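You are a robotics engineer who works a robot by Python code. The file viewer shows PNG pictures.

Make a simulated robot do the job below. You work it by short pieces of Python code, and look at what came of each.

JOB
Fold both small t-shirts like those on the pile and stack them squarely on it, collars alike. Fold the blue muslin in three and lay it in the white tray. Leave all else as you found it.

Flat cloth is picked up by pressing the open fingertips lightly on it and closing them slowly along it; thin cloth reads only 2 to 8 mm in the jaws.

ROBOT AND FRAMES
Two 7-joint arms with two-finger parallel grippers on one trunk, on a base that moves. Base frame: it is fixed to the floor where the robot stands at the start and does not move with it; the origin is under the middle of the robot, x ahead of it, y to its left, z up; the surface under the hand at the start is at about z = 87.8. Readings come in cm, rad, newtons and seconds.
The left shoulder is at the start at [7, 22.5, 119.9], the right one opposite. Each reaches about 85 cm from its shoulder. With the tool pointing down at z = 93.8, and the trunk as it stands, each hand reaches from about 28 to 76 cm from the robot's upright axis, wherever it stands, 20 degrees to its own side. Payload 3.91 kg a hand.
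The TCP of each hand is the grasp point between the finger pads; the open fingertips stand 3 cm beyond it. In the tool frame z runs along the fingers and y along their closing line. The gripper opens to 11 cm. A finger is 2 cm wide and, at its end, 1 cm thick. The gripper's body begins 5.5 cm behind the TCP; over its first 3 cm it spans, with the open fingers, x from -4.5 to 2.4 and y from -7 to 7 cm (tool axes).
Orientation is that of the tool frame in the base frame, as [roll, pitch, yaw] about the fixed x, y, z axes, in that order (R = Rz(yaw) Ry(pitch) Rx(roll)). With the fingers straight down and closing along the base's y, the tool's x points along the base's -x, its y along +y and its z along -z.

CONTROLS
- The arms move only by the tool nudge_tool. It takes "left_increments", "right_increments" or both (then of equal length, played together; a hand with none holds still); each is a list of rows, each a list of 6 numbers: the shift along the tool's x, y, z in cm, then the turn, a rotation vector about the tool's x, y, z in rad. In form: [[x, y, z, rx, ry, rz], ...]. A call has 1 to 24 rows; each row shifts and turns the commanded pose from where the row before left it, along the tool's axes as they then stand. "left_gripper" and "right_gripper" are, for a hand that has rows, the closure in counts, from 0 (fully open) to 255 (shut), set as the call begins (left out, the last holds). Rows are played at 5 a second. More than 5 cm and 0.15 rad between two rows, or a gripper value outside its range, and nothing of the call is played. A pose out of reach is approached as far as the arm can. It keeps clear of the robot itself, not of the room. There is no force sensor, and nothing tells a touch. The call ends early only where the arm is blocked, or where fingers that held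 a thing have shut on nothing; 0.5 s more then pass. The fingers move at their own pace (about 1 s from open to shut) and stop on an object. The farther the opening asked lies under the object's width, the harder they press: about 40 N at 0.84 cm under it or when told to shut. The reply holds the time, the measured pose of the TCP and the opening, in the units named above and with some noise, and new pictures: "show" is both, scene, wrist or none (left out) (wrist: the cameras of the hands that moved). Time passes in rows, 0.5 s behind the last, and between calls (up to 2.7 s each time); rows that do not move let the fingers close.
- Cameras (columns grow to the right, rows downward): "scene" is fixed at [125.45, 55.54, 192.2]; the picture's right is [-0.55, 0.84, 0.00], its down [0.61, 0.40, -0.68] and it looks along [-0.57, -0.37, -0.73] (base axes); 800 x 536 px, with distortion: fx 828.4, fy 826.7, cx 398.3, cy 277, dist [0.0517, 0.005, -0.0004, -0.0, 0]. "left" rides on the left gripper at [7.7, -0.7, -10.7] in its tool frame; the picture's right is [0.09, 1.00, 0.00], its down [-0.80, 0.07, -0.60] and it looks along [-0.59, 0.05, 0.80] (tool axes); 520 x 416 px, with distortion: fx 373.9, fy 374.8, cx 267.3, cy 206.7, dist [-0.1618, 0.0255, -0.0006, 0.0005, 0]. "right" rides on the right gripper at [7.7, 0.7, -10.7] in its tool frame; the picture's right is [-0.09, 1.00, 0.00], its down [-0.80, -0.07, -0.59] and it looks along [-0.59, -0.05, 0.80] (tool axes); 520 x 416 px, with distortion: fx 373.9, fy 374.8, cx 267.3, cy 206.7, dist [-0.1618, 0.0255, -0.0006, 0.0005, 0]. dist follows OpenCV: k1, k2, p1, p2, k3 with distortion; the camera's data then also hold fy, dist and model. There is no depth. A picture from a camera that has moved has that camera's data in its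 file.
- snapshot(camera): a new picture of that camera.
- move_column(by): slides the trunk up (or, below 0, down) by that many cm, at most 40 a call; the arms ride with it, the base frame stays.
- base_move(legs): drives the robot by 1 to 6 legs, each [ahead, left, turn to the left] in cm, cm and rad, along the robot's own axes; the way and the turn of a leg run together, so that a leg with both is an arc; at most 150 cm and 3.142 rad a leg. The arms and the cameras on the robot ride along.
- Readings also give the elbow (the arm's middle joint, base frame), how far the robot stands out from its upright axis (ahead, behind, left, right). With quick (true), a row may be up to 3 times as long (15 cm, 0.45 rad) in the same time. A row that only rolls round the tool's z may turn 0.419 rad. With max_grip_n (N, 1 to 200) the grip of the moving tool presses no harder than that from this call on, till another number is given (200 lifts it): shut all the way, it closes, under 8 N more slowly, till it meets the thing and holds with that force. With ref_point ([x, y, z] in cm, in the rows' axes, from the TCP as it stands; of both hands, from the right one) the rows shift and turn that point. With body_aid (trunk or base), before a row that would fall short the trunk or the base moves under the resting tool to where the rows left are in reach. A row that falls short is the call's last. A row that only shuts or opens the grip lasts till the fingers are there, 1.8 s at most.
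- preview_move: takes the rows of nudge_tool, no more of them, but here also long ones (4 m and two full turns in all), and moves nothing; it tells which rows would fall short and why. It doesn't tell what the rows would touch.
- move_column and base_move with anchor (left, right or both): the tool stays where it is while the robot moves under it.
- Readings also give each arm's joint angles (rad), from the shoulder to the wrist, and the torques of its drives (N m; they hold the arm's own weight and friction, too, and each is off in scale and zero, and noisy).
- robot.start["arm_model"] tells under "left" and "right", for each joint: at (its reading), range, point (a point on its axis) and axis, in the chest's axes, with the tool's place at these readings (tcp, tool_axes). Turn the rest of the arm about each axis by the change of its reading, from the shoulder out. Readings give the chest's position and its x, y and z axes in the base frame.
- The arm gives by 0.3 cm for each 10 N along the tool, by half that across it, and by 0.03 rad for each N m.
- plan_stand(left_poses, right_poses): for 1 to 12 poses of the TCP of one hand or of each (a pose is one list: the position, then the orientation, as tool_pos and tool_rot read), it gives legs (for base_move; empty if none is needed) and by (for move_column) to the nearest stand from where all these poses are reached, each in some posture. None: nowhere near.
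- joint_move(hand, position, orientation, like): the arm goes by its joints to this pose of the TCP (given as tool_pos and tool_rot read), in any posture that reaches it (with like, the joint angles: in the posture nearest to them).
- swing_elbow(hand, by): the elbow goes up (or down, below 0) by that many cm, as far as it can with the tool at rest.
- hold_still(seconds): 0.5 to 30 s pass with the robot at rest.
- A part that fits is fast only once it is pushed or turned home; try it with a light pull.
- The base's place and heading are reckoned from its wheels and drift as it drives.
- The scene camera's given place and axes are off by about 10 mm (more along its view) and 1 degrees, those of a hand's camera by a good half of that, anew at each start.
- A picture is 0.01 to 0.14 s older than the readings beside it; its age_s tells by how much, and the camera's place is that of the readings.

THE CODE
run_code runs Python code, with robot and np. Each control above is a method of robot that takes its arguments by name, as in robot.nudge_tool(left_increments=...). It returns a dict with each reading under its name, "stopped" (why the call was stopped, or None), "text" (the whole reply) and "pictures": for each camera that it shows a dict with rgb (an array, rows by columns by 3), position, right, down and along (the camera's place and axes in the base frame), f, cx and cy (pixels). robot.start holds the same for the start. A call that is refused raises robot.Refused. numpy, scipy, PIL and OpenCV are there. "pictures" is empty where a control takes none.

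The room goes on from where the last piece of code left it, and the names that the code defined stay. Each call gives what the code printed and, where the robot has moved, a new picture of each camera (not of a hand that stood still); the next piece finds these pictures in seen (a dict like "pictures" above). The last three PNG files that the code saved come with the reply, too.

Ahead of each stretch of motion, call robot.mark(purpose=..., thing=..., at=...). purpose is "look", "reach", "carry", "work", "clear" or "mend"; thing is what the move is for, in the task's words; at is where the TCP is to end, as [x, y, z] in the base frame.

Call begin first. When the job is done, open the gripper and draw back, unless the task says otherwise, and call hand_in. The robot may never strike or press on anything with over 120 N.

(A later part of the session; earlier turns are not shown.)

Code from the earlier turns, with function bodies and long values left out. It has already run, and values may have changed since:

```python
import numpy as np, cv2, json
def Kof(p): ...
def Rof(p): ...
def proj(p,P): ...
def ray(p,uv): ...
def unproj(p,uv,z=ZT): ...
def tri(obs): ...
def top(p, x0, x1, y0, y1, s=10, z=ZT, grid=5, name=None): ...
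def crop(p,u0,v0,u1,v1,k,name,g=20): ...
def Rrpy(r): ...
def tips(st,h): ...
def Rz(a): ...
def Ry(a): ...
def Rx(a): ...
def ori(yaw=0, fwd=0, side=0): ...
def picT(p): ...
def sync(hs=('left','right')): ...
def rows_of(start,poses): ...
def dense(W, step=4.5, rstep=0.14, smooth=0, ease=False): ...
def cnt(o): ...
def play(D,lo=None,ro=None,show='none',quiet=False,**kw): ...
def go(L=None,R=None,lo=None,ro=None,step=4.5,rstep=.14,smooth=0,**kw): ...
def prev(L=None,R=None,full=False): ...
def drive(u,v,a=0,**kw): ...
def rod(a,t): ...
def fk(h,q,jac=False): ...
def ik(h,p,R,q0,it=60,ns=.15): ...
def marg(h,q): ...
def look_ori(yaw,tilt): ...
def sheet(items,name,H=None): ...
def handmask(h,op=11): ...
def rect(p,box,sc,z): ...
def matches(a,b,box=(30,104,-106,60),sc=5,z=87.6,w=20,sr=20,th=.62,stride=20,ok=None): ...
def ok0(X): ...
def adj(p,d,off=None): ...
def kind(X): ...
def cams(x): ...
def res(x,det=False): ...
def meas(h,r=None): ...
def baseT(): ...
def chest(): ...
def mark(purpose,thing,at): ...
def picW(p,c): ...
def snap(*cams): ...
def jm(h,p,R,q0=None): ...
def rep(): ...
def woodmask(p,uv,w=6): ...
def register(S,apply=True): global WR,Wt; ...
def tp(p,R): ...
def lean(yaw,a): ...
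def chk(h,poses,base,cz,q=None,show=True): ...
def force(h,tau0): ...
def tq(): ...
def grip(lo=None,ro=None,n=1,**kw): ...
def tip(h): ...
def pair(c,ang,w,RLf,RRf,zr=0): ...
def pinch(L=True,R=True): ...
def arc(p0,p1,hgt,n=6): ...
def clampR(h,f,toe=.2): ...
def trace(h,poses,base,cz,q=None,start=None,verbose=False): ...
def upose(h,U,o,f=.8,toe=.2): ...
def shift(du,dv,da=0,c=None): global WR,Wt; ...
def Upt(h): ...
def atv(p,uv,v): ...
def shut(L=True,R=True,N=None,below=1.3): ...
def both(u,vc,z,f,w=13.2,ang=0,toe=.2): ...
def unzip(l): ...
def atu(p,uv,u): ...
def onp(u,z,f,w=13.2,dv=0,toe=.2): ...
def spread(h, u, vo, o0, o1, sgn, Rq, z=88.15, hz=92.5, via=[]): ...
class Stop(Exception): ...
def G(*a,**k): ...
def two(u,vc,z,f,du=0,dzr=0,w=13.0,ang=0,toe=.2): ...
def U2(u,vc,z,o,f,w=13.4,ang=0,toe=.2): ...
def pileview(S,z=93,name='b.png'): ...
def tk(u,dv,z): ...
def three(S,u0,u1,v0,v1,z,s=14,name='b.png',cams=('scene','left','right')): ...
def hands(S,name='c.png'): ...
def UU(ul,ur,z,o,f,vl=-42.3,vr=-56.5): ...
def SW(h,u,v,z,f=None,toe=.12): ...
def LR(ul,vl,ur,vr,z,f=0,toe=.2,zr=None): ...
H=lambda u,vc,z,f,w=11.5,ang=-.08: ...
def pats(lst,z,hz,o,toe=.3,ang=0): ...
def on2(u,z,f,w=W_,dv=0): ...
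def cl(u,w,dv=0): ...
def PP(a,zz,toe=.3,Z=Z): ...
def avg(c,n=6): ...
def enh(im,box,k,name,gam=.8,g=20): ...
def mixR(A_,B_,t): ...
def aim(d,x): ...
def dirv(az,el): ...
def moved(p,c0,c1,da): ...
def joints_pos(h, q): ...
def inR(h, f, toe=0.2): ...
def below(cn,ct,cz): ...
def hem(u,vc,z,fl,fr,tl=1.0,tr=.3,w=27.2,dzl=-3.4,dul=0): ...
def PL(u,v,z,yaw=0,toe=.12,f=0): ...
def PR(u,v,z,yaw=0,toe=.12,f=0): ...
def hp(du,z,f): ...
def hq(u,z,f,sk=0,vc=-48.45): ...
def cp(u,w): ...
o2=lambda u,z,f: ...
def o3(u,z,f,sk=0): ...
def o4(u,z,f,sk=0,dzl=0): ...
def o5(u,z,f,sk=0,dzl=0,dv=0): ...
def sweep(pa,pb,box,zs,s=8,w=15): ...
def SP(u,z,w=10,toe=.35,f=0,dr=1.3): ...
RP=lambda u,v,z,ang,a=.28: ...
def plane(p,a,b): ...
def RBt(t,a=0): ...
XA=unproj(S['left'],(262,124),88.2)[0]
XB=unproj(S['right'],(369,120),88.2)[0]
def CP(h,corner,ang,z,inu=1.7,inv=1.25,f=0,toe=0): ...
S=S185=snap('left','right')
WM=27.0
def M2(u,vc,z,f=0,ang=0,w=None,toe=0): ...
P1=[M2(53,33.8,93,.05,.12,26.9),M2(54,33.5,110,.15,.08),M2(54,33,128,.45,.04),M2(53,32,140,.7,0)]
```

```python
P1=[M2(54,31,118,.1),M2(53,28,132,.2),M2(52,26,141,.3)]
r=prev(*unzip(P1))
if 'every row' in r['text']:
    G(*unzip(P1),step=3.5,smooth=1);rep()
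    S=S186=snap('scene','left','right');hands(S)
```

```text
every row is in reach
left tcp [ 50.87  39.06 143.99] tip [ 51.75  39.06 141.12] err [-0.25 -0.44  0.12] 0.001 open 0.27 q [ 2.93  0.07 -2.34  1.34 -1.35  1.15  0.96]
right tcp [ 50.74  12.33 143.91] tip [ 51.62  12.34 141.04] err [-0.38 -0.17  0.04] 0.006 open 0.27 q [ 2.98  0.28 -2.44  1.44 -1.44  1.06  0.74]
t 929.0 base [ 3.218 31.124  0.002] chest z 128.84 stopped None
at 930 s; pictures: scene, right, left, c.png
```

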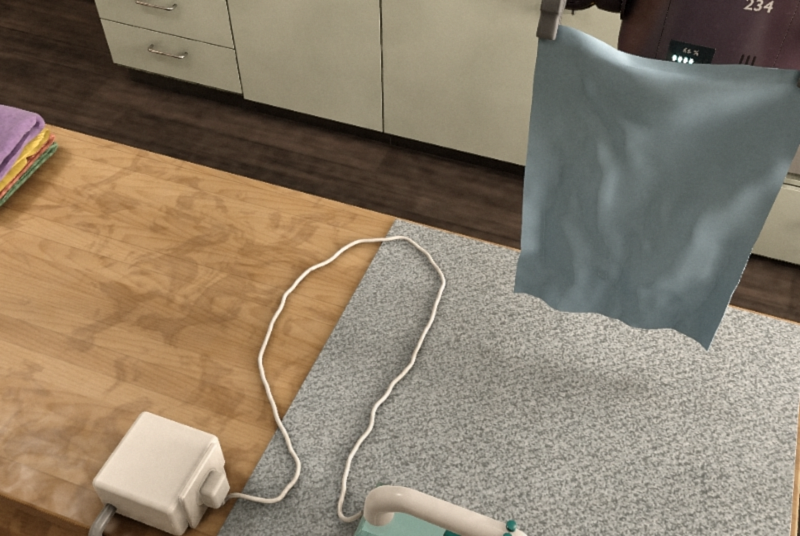

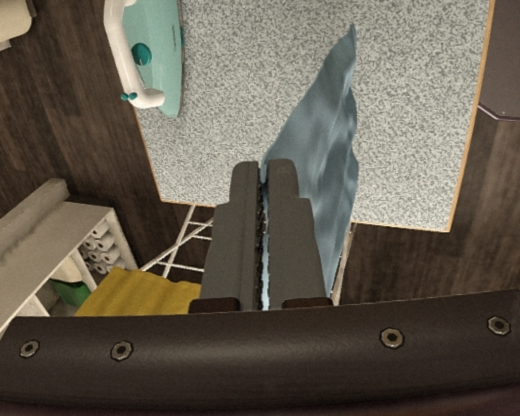

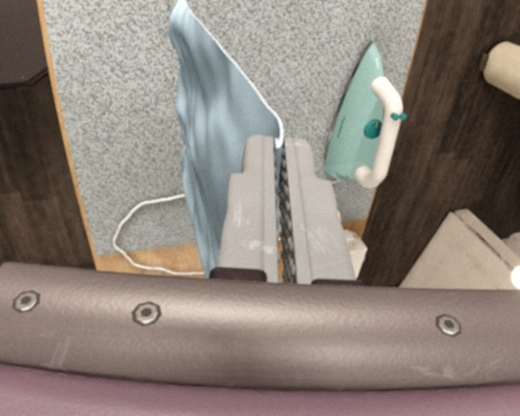

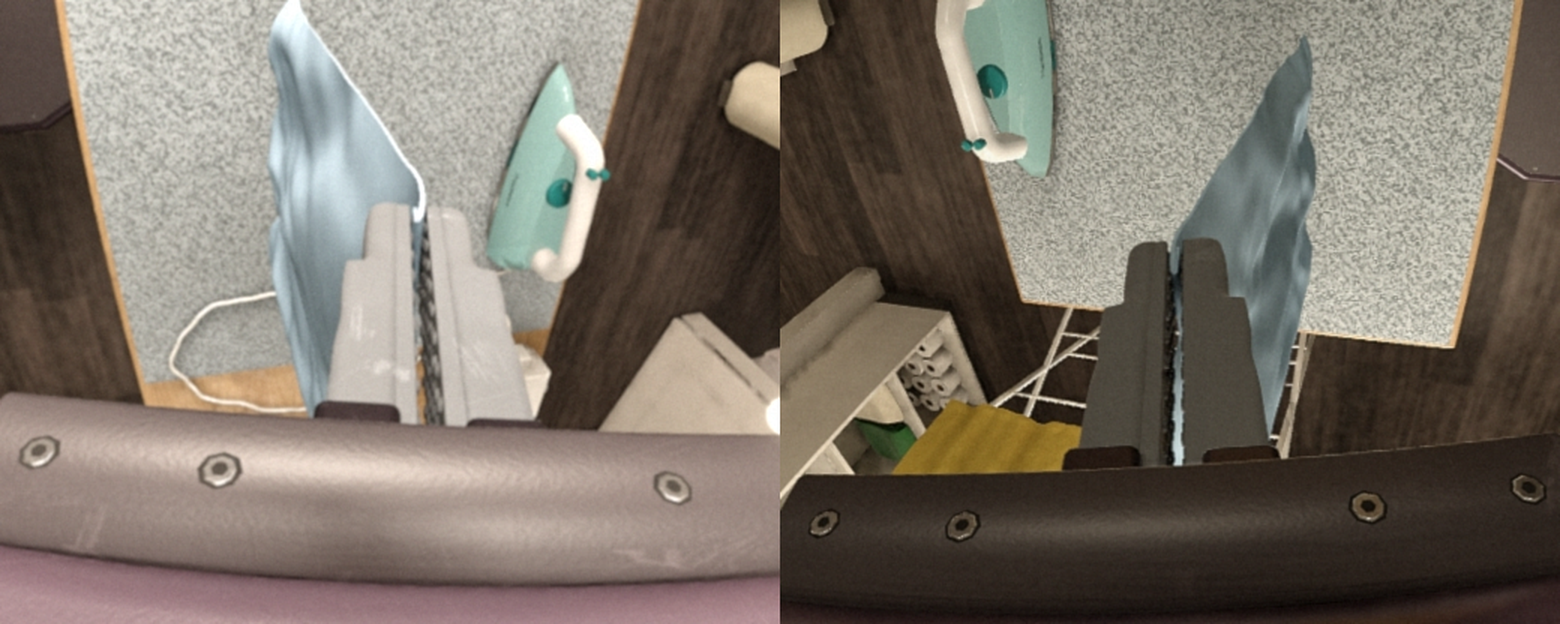

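```python
for n,obs in [('botR',[(S['scene'],(514,291)),(S['right'],(353,23))]),('botL',[(S['scene'],(707,349)),(S['left'],(182,-2))])]:
    X,e_=tri(obs);print(n,X.round(2),np.round(e_,2))
print(atu(S['scene'],[(514,291),(707,349)],52))
enh(avg('scene'),(490,0,800,370),3,'a.png')
```

```text
botR [52.2  13.24 99.8 ] [0. 0.]
botL [52.71 40.39 99.62] [0.23 0.23]
[[52.   13.2  99.58]
 [52.   40.75 98.73]]
at 931 s; pictures: a.png
```

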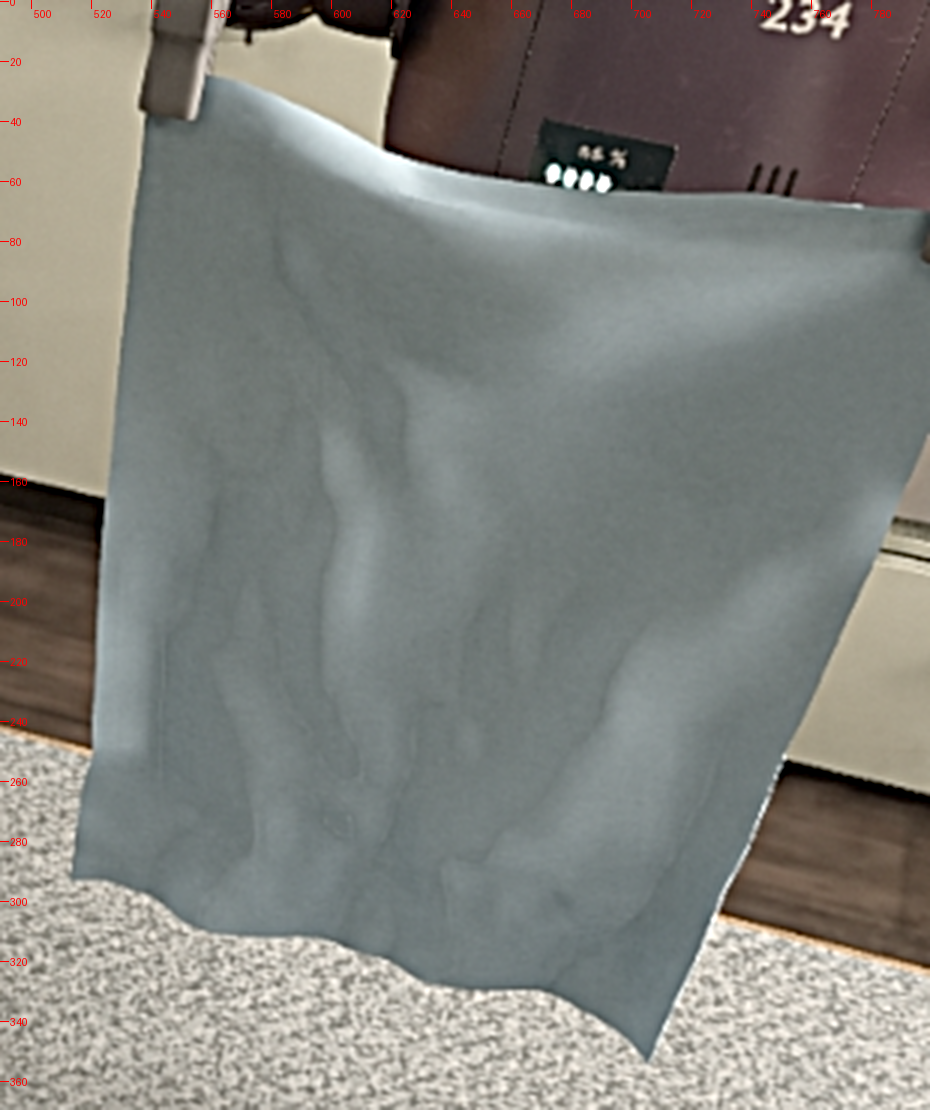

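```python
enh(avg('left',10),(235,100,325,290),6,'a1.png',gam=1.2)
enh(avg('right',10),(220,130,310,320),6,'a2.png',gam=.7)
sheet(['a1.png','a2.png'],'a.png')
enh(S185['left']['rgb'],(235,100,325,220),8,'b1.png',gam=1.2)
enh(S185['right']['rgb'],(220,130,310,250),8,'b2.png',gam=.7)
sheet(['b1.png','b2.png'],'b.png')
enh(avg('scene',10),(520,0,640,80),9,'c.png')
```

```text
at 931 s; pictures: b2.png, b.png, c.png
```

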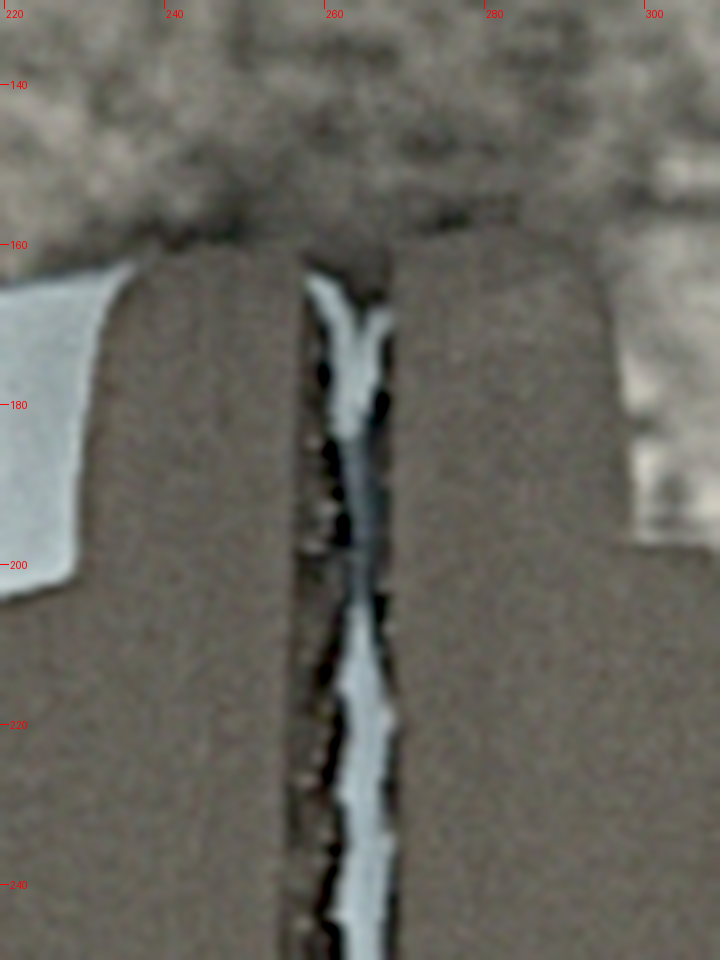

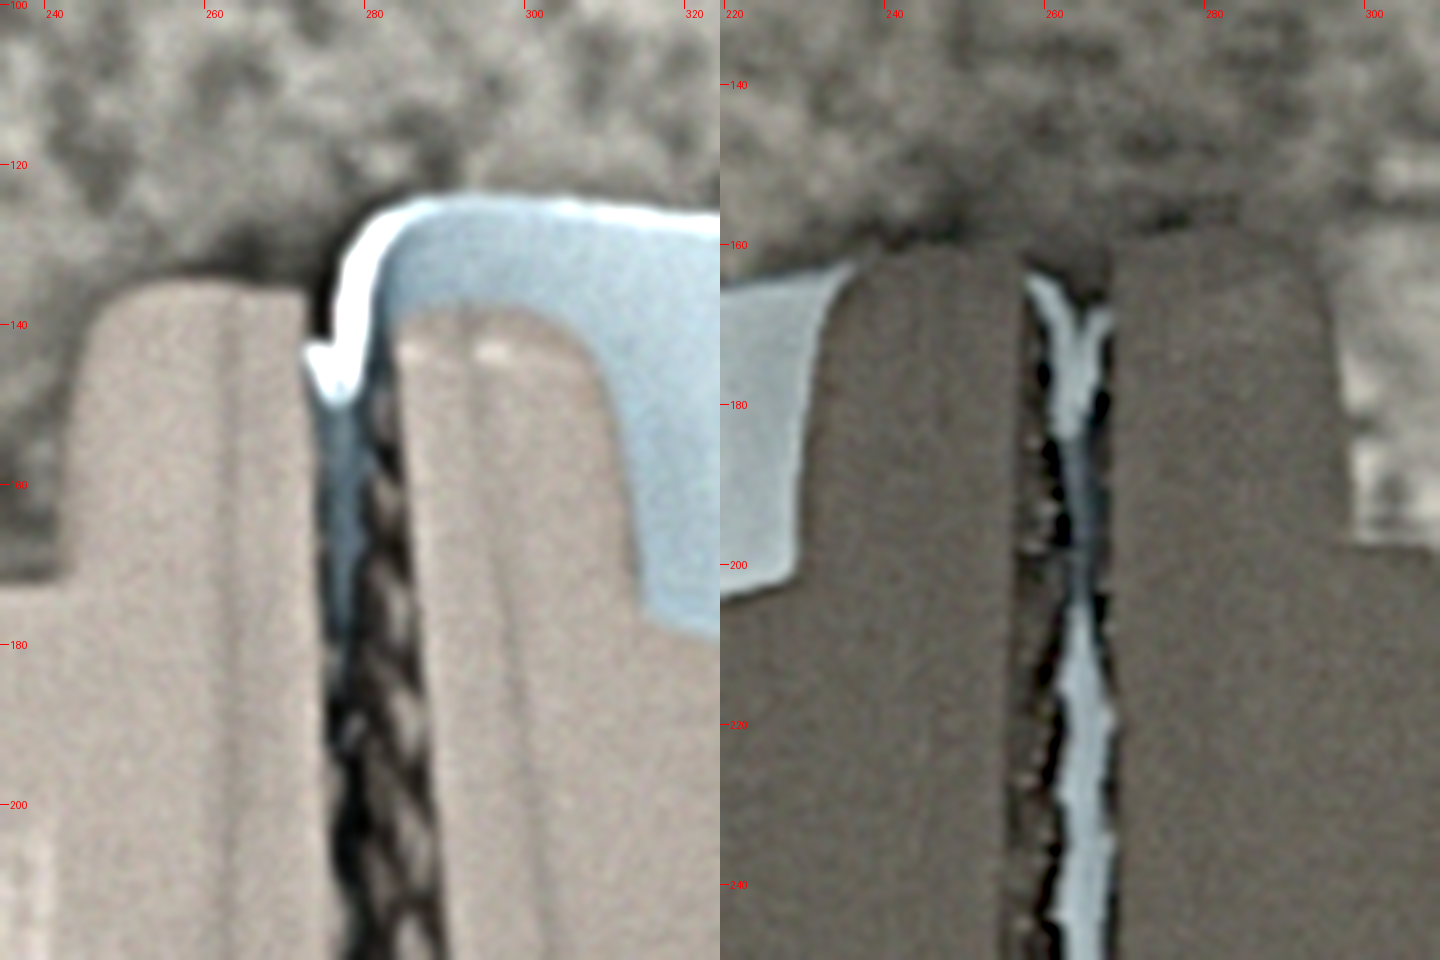

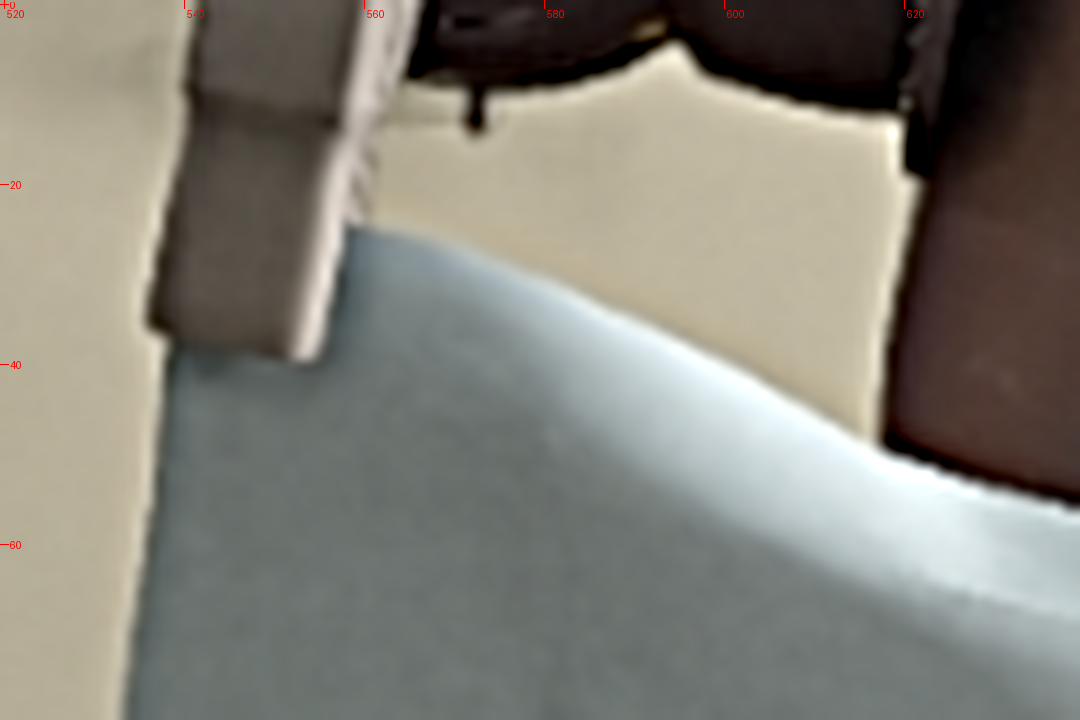

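```python
WM=27.45;VC=30
P1=[M2(42,28,136,0),M2(30,VC,131,-.35),M2(29,VC,118,-.35)]
P2=[M2(40,VC,112,-.1),M2(52,VC,104,.05),M2(62,VC,97,.15),M2(70,VC,92,.3),M2(76,VC,89.8,.42)]
r=prev(*unzip(P1+P2))
for h,w in zip(('left','right'),unzip(P1+P2)): trace(h,w,baseT(),129)
for h,w in zip(('left','right'),unzip(P2)): trace(h,w,(8,31,0),125)
```

```text
left hand would fall short: row 1, 2 (row 1: joint 1, 5 at its end (1 is at the shoulder); short by 3.6 cm and 0.105 rad; another posture of the arm reaches the last pose; with body_aid the robot looks for a place from which the rows are in reach)
right hand would fall short: row 1, 2, 3 (row 1: joint 1, 5 at its end (1 is at the shoulder); short by 10.1 cm and 0.279 rad; another posture of the arm reaches the last pose; with body_aid the robot looks for a place from which the rows are in reach)
left X3(j1) X7(j1) 0.22(j4) 0.29(j5) 0.36(j3) 0.38(j3) 0.47(j3) 0.54(j3)
right X8(j1) X11(j1) X2(j4) 0.26(j5) 0.35(j3) 0.38(j3) 0.48(j3) 0.55(j3)
left 0.24(j4) 0.33(j5) 0.38(j3) 0.44(j3) 0.52(j3)
right X1(j5) 0.31(j5) 0.37(j3) 0.45(j3) 0.52(j3)
at 931 s; pictures: scene
```

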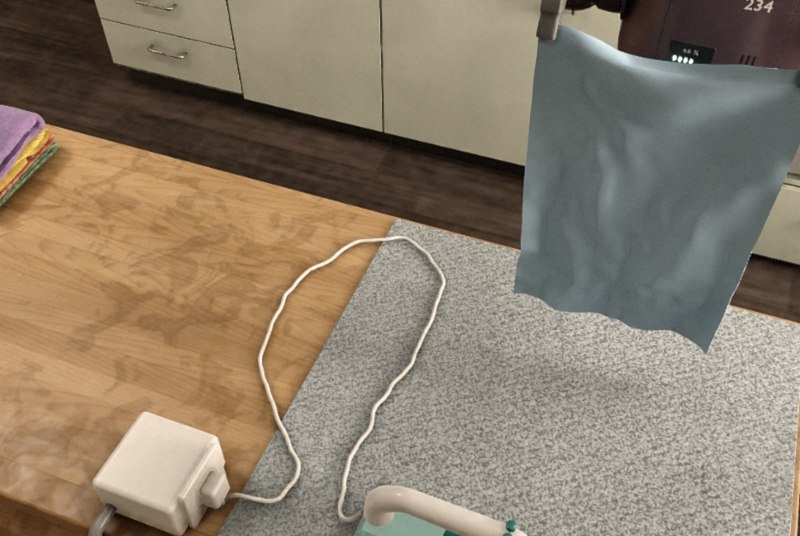

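```python
mark('work','blue muslin (spread flat on the mat)',(76,43.7,92))
P0=[M2(50.5,VC,133,.25)]
r=prev(*unzip(P0+[M2(50.5,VC,108,.1)]))
if 'every row' in r['text']:
    G(*unzip(P0),step=3)
    drive(-18,31,0)
    u0=(tip('left')[0]+tip('right')[0])/2;print(u0)
    G(*unzip([M2(u0,VC,110,.1)]),step=3.5);rep()
    S=S187=snap('scene','left','right');hands(S)
```

```text
every row is in reach
left tcp [ 28.7   43.23 136.09] tip [ 29.45  43.23 133.18] err [0. 0. 0.] 0.0 open 0.27 q [ 2.85  0.35 -2.23  1.67 -1.3   0.92  1.12]
right tcp [ 28.48  15.86 135.99] tip [ 29.23  15.87 133.09] err [0. 0. 0.] 0.0 open 0.27 q [ 2.86  0.42 -2.24  1.7  -1.35  0.88  1.06]
t 935.8 base [-17.335  31.101   0.003] chest z 128.84 stopped None
29.33959017336299
left tcp [ 29.09  43.77 112.96] tip [ 29.39  43.77 109.97] err [ 0.05  0.05 -0.03] 0.002 open 0.27 q [ 2.38  0.5  -2.22  1.95 -1.09  0.47  1.36]
right tcp [ 29.12  16.29 112.94] tip [ 29.42  16.28 109.96] err [ 0.08  0.02 -0.05] 0.003 open 0.27 q [ 2.38  0.55 -2.23  1.96 -1.12  0.45  1.32]
t 938.1 base [-17.313  31.105   0.003] chest z 128.93 stopped None
at 939 s; pictures: scene, right, left, c.png
```

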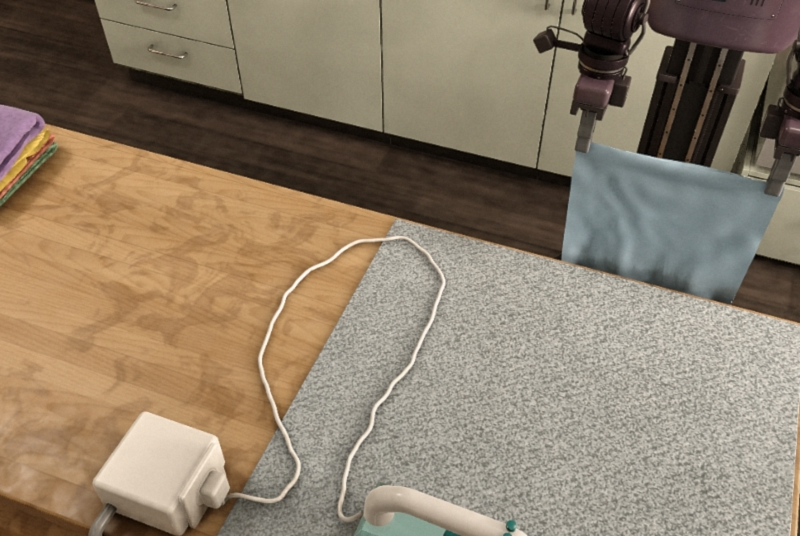

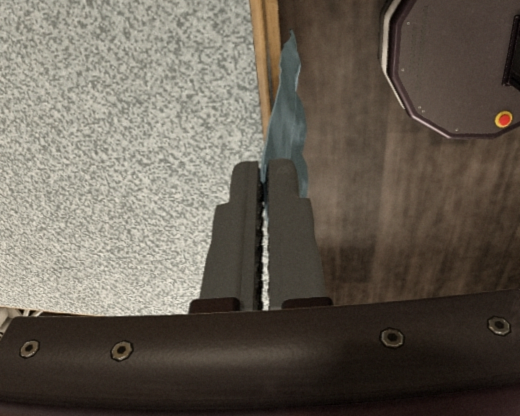

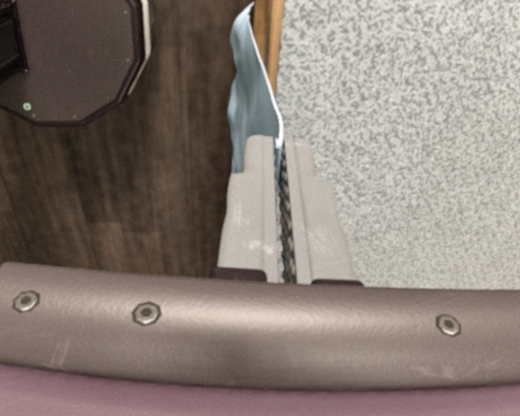

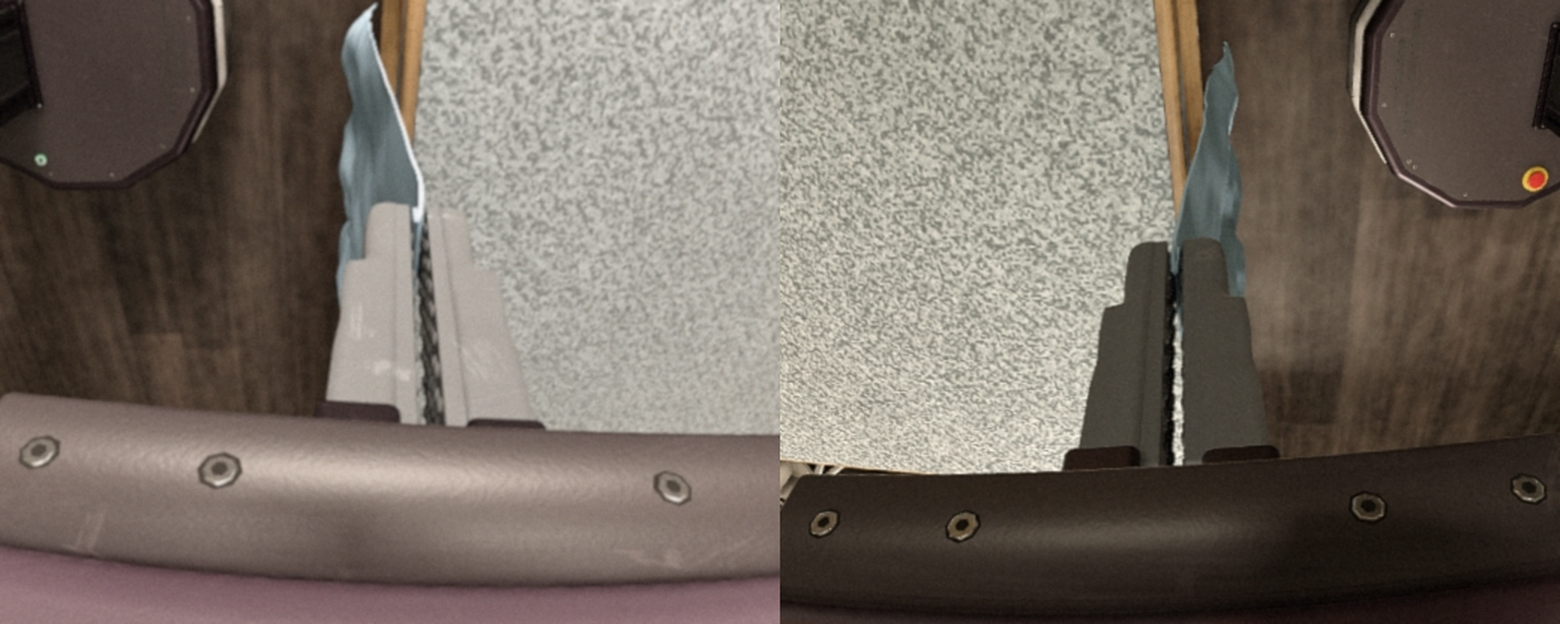

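```python
G(*unzip([M2(35,VC,103,.15)]),step=2.5)
drive(7.8,31,0)
u0=(tip('left')[0]+tip('right')[0])/2;print(u0)
P2=[M2(68,VC,95.5,.25),M2(73,VC,91.8,.33),M2(77,VC,90.0,.38)]
r=prev(*unzip(P2))
if 'every row' in r['text']:
    G(*unzip(P2),step=2,smooth=1);rep()
S=S188=snap('scene','left','right');register(S,apply=False);hands(S)
top(S['scene'],28,84,8,52,s=16,z=88.2,name='b.png')
```

```text
left tcp [ 59.54  44.07 105.89] tip [ 59.98  44.08 102.92] err [0. 0. 0.] 0.0 open 0.27 q [ 2.13  0.45 -2.21  1.76 -1.06  0.28  1.26]
right tcp [ 59.68  16.56 105.86] tip [ 60.12  16.58 102.89] err [0. 0. 0.] 0.0 open 0.27 q [ 2.13  0.51 -2.21  1.78 -1.07  0.26  1.22]
t 945.0 base [ 7.038 31.093  0.002] chest z 128.8 stopped None
60.04950598068497
every row is in reach
left tcp [75.88 43.77 92.93] tip [76.99 43.78 90.14] err [-0.    0.05  0.14] 0.003 open 0.27 q [ 1.64  0.21 -2.18  1.01 -0.83  0.06  0.91]
right tcp [75.82 16.28 92.82] tip [76.93 16.28 90.03] err [-0.07  0.    0.03] 0.002 open 0.27 q [ 1.66  0.27 -2.22  1.06 -0.8   0.06  0.92]
t 948.2 base [ 7.038 31.093  0.002] chest z 128.81 stopped None
too few matches 0
at 949 s; pictures: scene, right, left, c.png, b.png
```

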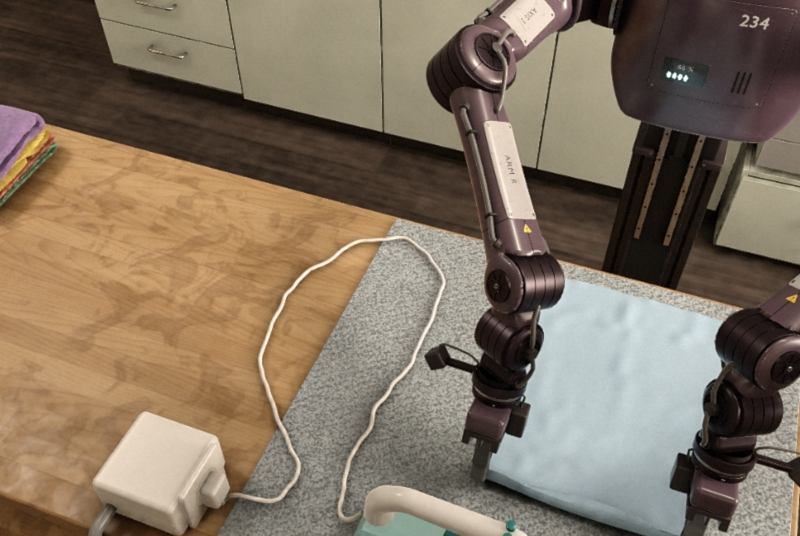

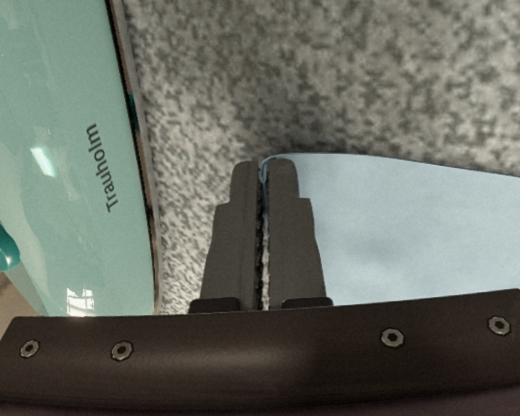

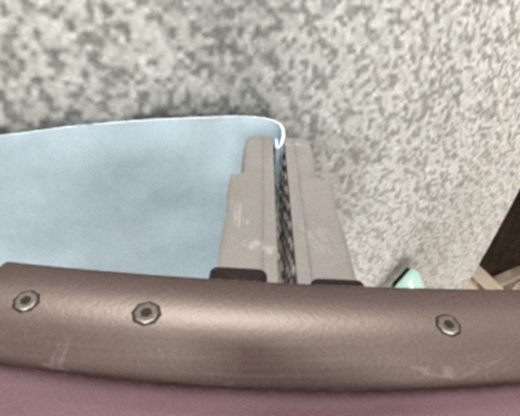

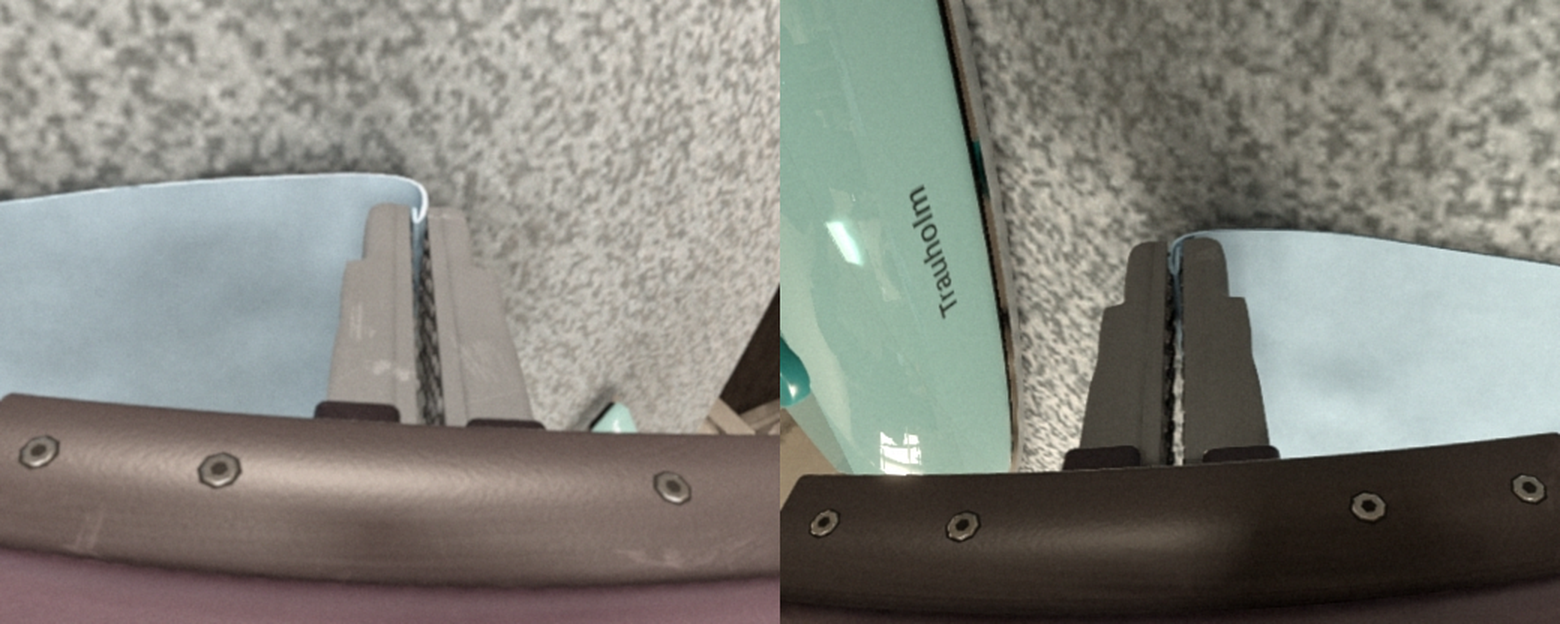

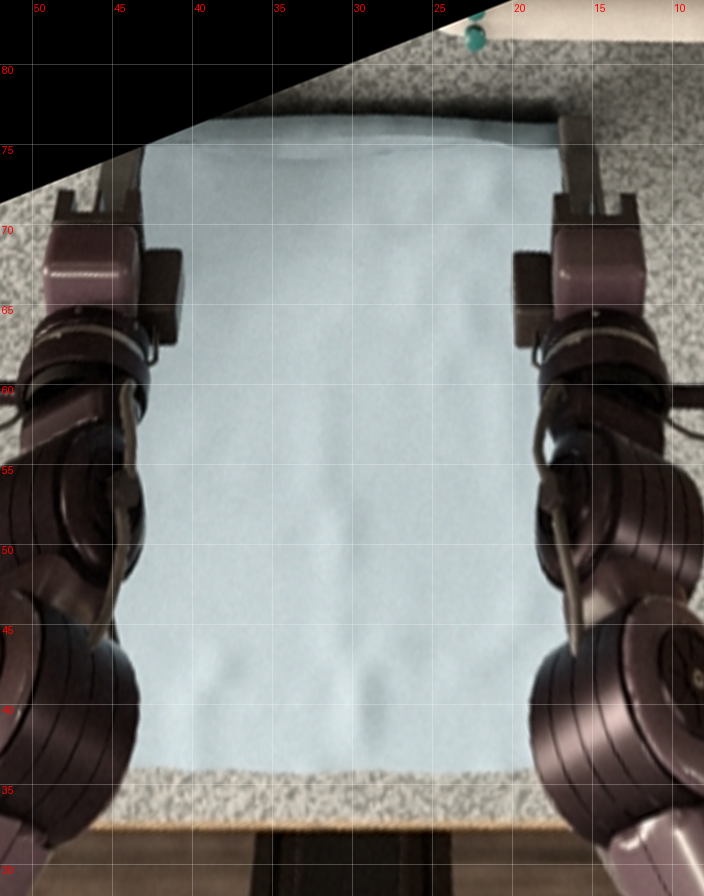

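```python
mark('work','blue muslin (fold the far third)',(53,43.7,92.3))
A_=arc((77,VC,90),(54.3,VC,89.7),7.5,10)
P2=[M2(p[0],VC,p[2],.38+.007*i) for i,p in enumerate(A_)]
r=prev(*unzip(P2))
if 'every row' in r['text']:
    G(*unzip(P2),step=2.2);rep()
S=S189=snap('scene','left','right');register(S,apply=False);hands(S)
top(S['scene'],28,84,8,52,s=16,z=88.4,name='b.png')
```

```text
every row is in reach
left tcp [53.01 43.75 92.46] tip [54.3  43.74 89.75] err [-0.01  0.02  0.05] 0.004 open 0.27 q [ 1.74  0.57 -2.21  2.04 -0.92 -0.54  1.35]
right tcp [53.   16.22 92.42] tip [54.27 16.22 89.7 ] err [-0.02 -0.05  0.01] 0.006 open 0.27 q [ 1.74  0.66 -2.2   2.06 -0.92 -0.55  1.28]
t 951.9 base [ 7.038 31.093  0.002] chest z 128.89 stopped None
too few matches 1
at 952 s; pictures: scene, right, left, c.png, b.png
```

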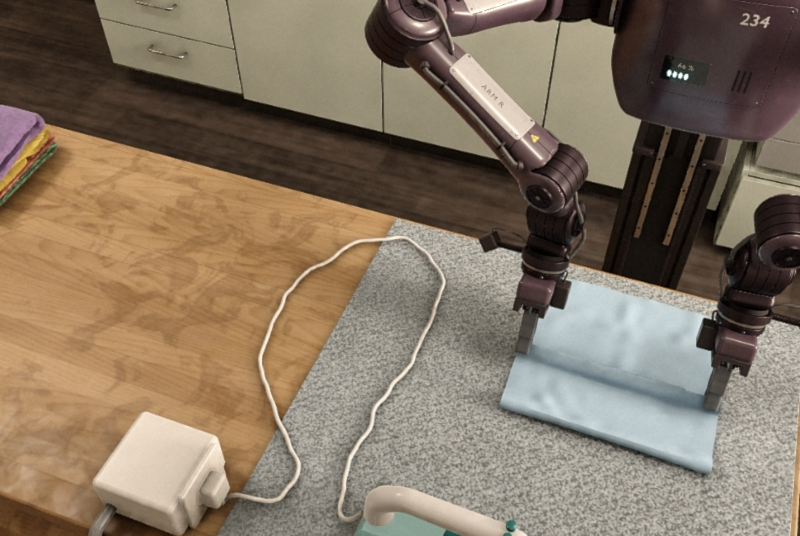

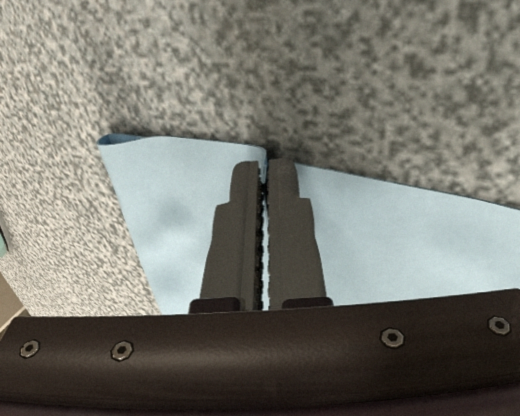

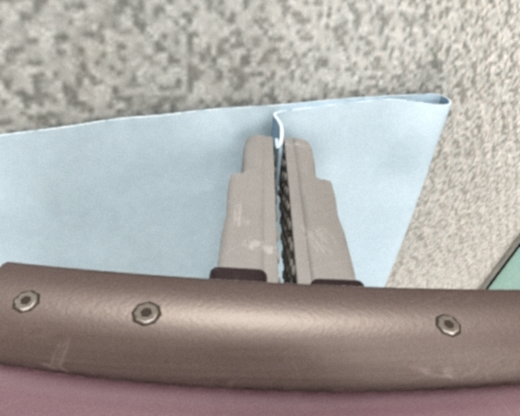

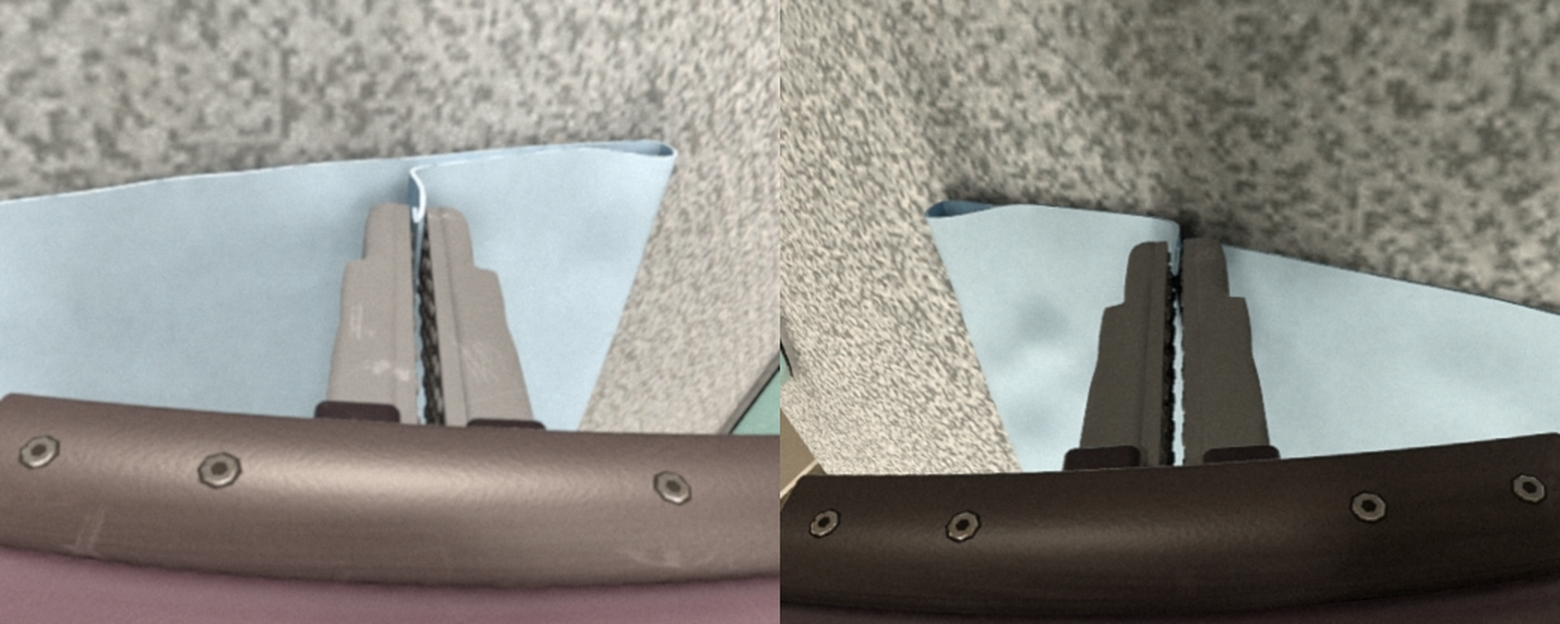

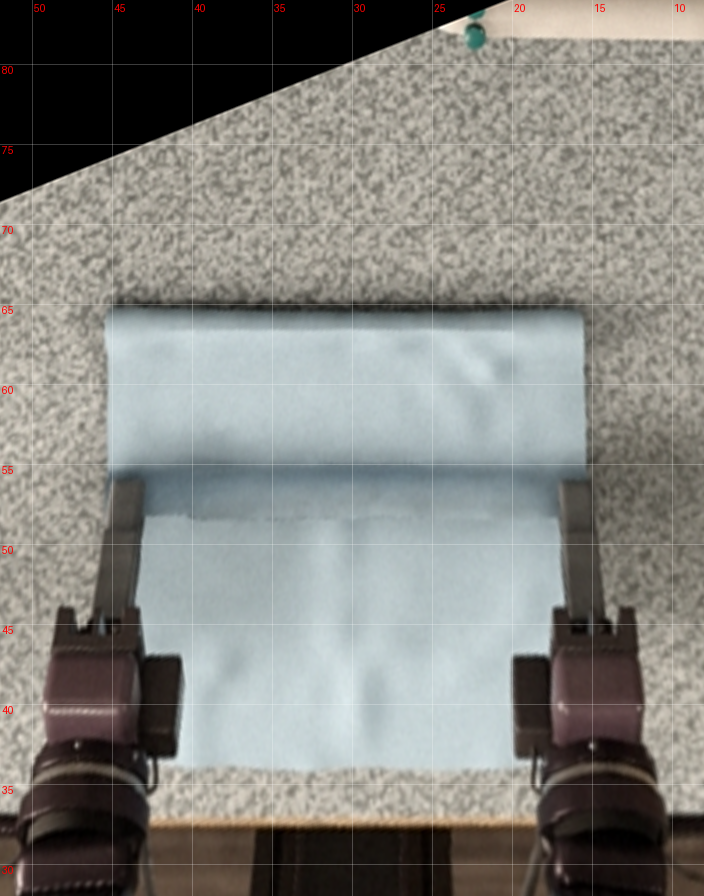

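```python
mark('clear','blue muslin (let go of the first flap)',(46,43.7,100))
D=[M2(54.0,VC,89.7,.42),M2(53.6,VC,89.7,.38),M2(53.1,VC,89.6,.33),M2(52.6,VC,89.5,.28)]
play(dict(zip(('left','right'),unzip(D))),3.4,3.4,max_grip_n=200,quiet=True)
D=[M2(51.6,VC,89.4,.2),M2(50.4,VC,89.3,.12),M2(49.2,VC,89.2,.05),M2(48.2,VC,89.3,0),M2(47.5,VC,91,0),M2(47,VC,94.5,0),M2(46,VC,98,0),M2(45,VC,101,0)]
play(dict(zip(('left','right'),unzip(D))))
S=S190=snap('scene','left','right');register(S,apply=False);hands(S)
three(S,30,70,10,50,88.4,s=13)
```

```text
left tcp [ 44.97  43.71 104.06] tip [ 44.98  43.71 101.06] err [-0.03 -0.01  0.06] 0.006 open 3.37 q [ 2.    0.65 -1.98  2.18 -1.26  0.19  1.48]
right tcp [ 44.84  16.27 104.03] tip [ 44.85  16.27 101.03] err [-0.16 -0.    0.03] 0.006 open 3.37 q [ 2.04  0.73 -2.03  2.22 -1.26  0.19  1.45]
t 956.2 base [ 7.038 31.093  0.002] chest z 128.9 stopped None
too few matches 0
at 956 s; pictures: scene, right, left, _left.png, _right.png, b.png
```

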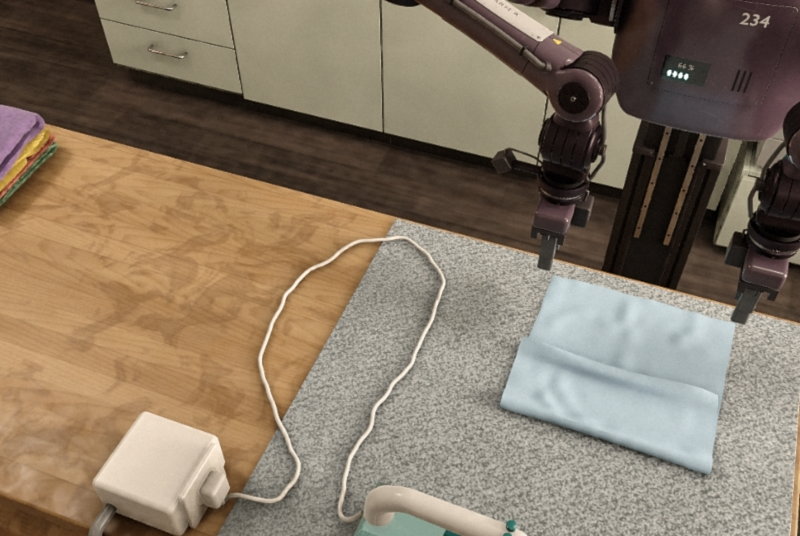

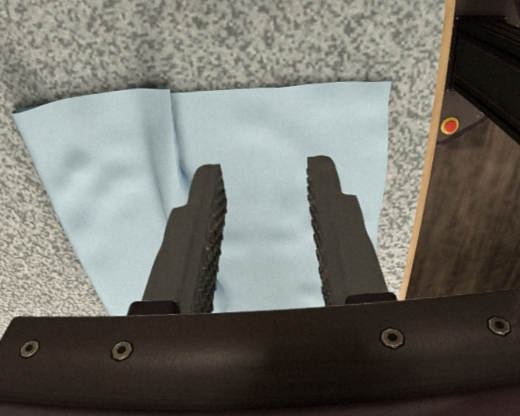

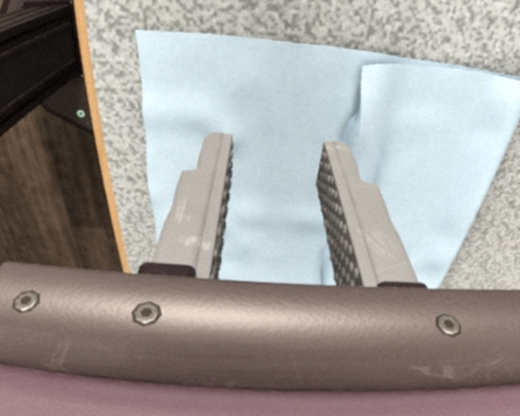

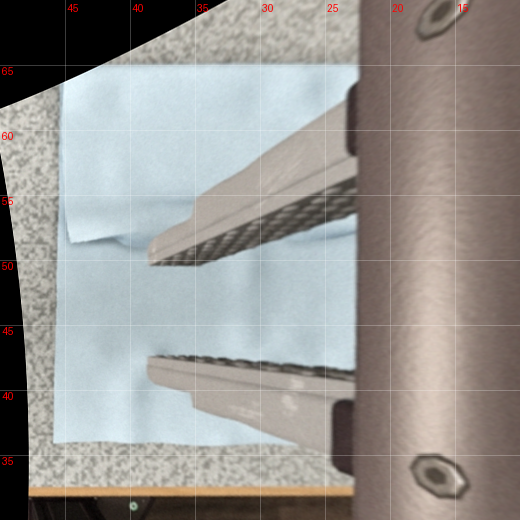

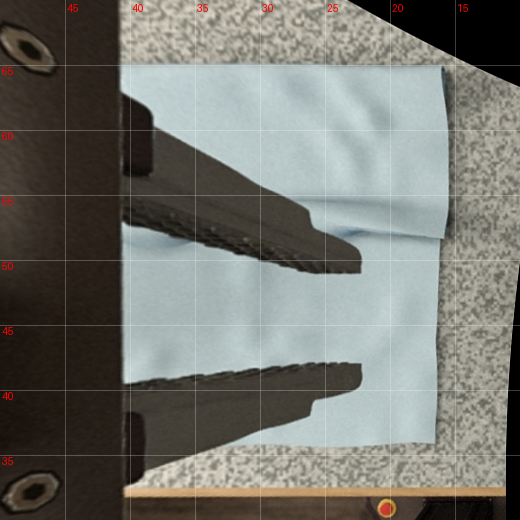

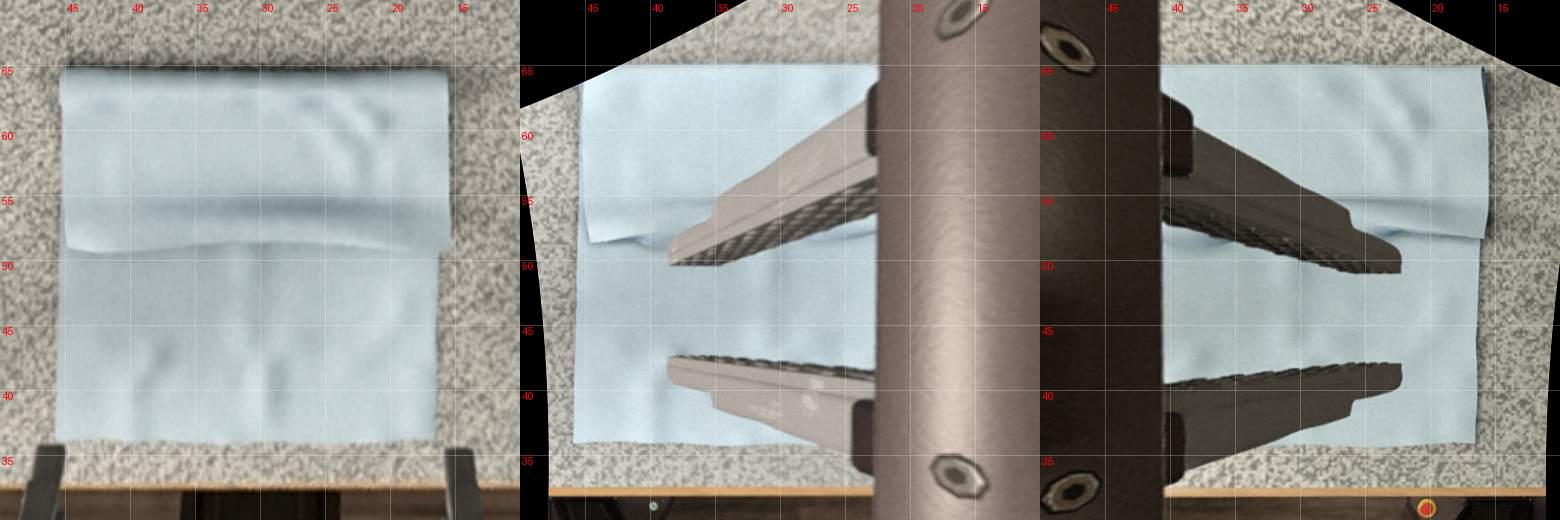

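```python
enh(avg('scene',10),(490,270,750,480),4,'a.png',gam=1.8)
enh(avg('right',10),(100,70,260,320),4,'b1.png',gam=1.8)
enh(avg('left',10),(290,40,450,290),4,'b2.png',gam=3)
sheet(['b1.png','b2.png'],'b.png')
for n,obs in [('flapR',[(S['scene'],(521,338)),(S['right'],(170,89))]),('flapL',[(S['scene'],(718,395)),(S['left'],(362,65))]),('nearR',[(S['scene'],(553,276)),(S['right'],(391,81))]),('nearL',[(S['scene'],(737,323)),(S['left'],(136,30))])]:
    X,e_=tri(obs);print(n,X.round(2),np.round(e_,2))
```

```text
flapR [51.48 15.5  88.94] [0.2 0.2]
flapL [51.24 44.75 88.77] [0.09 0.09]
nearR [35.7  16.69 87.67] [0.1 0.1]
nearL [36.07 45.95 88.6 ] [0.05 0.05]
at 956 s; pictures: b1.png, b2.png, b.png
```

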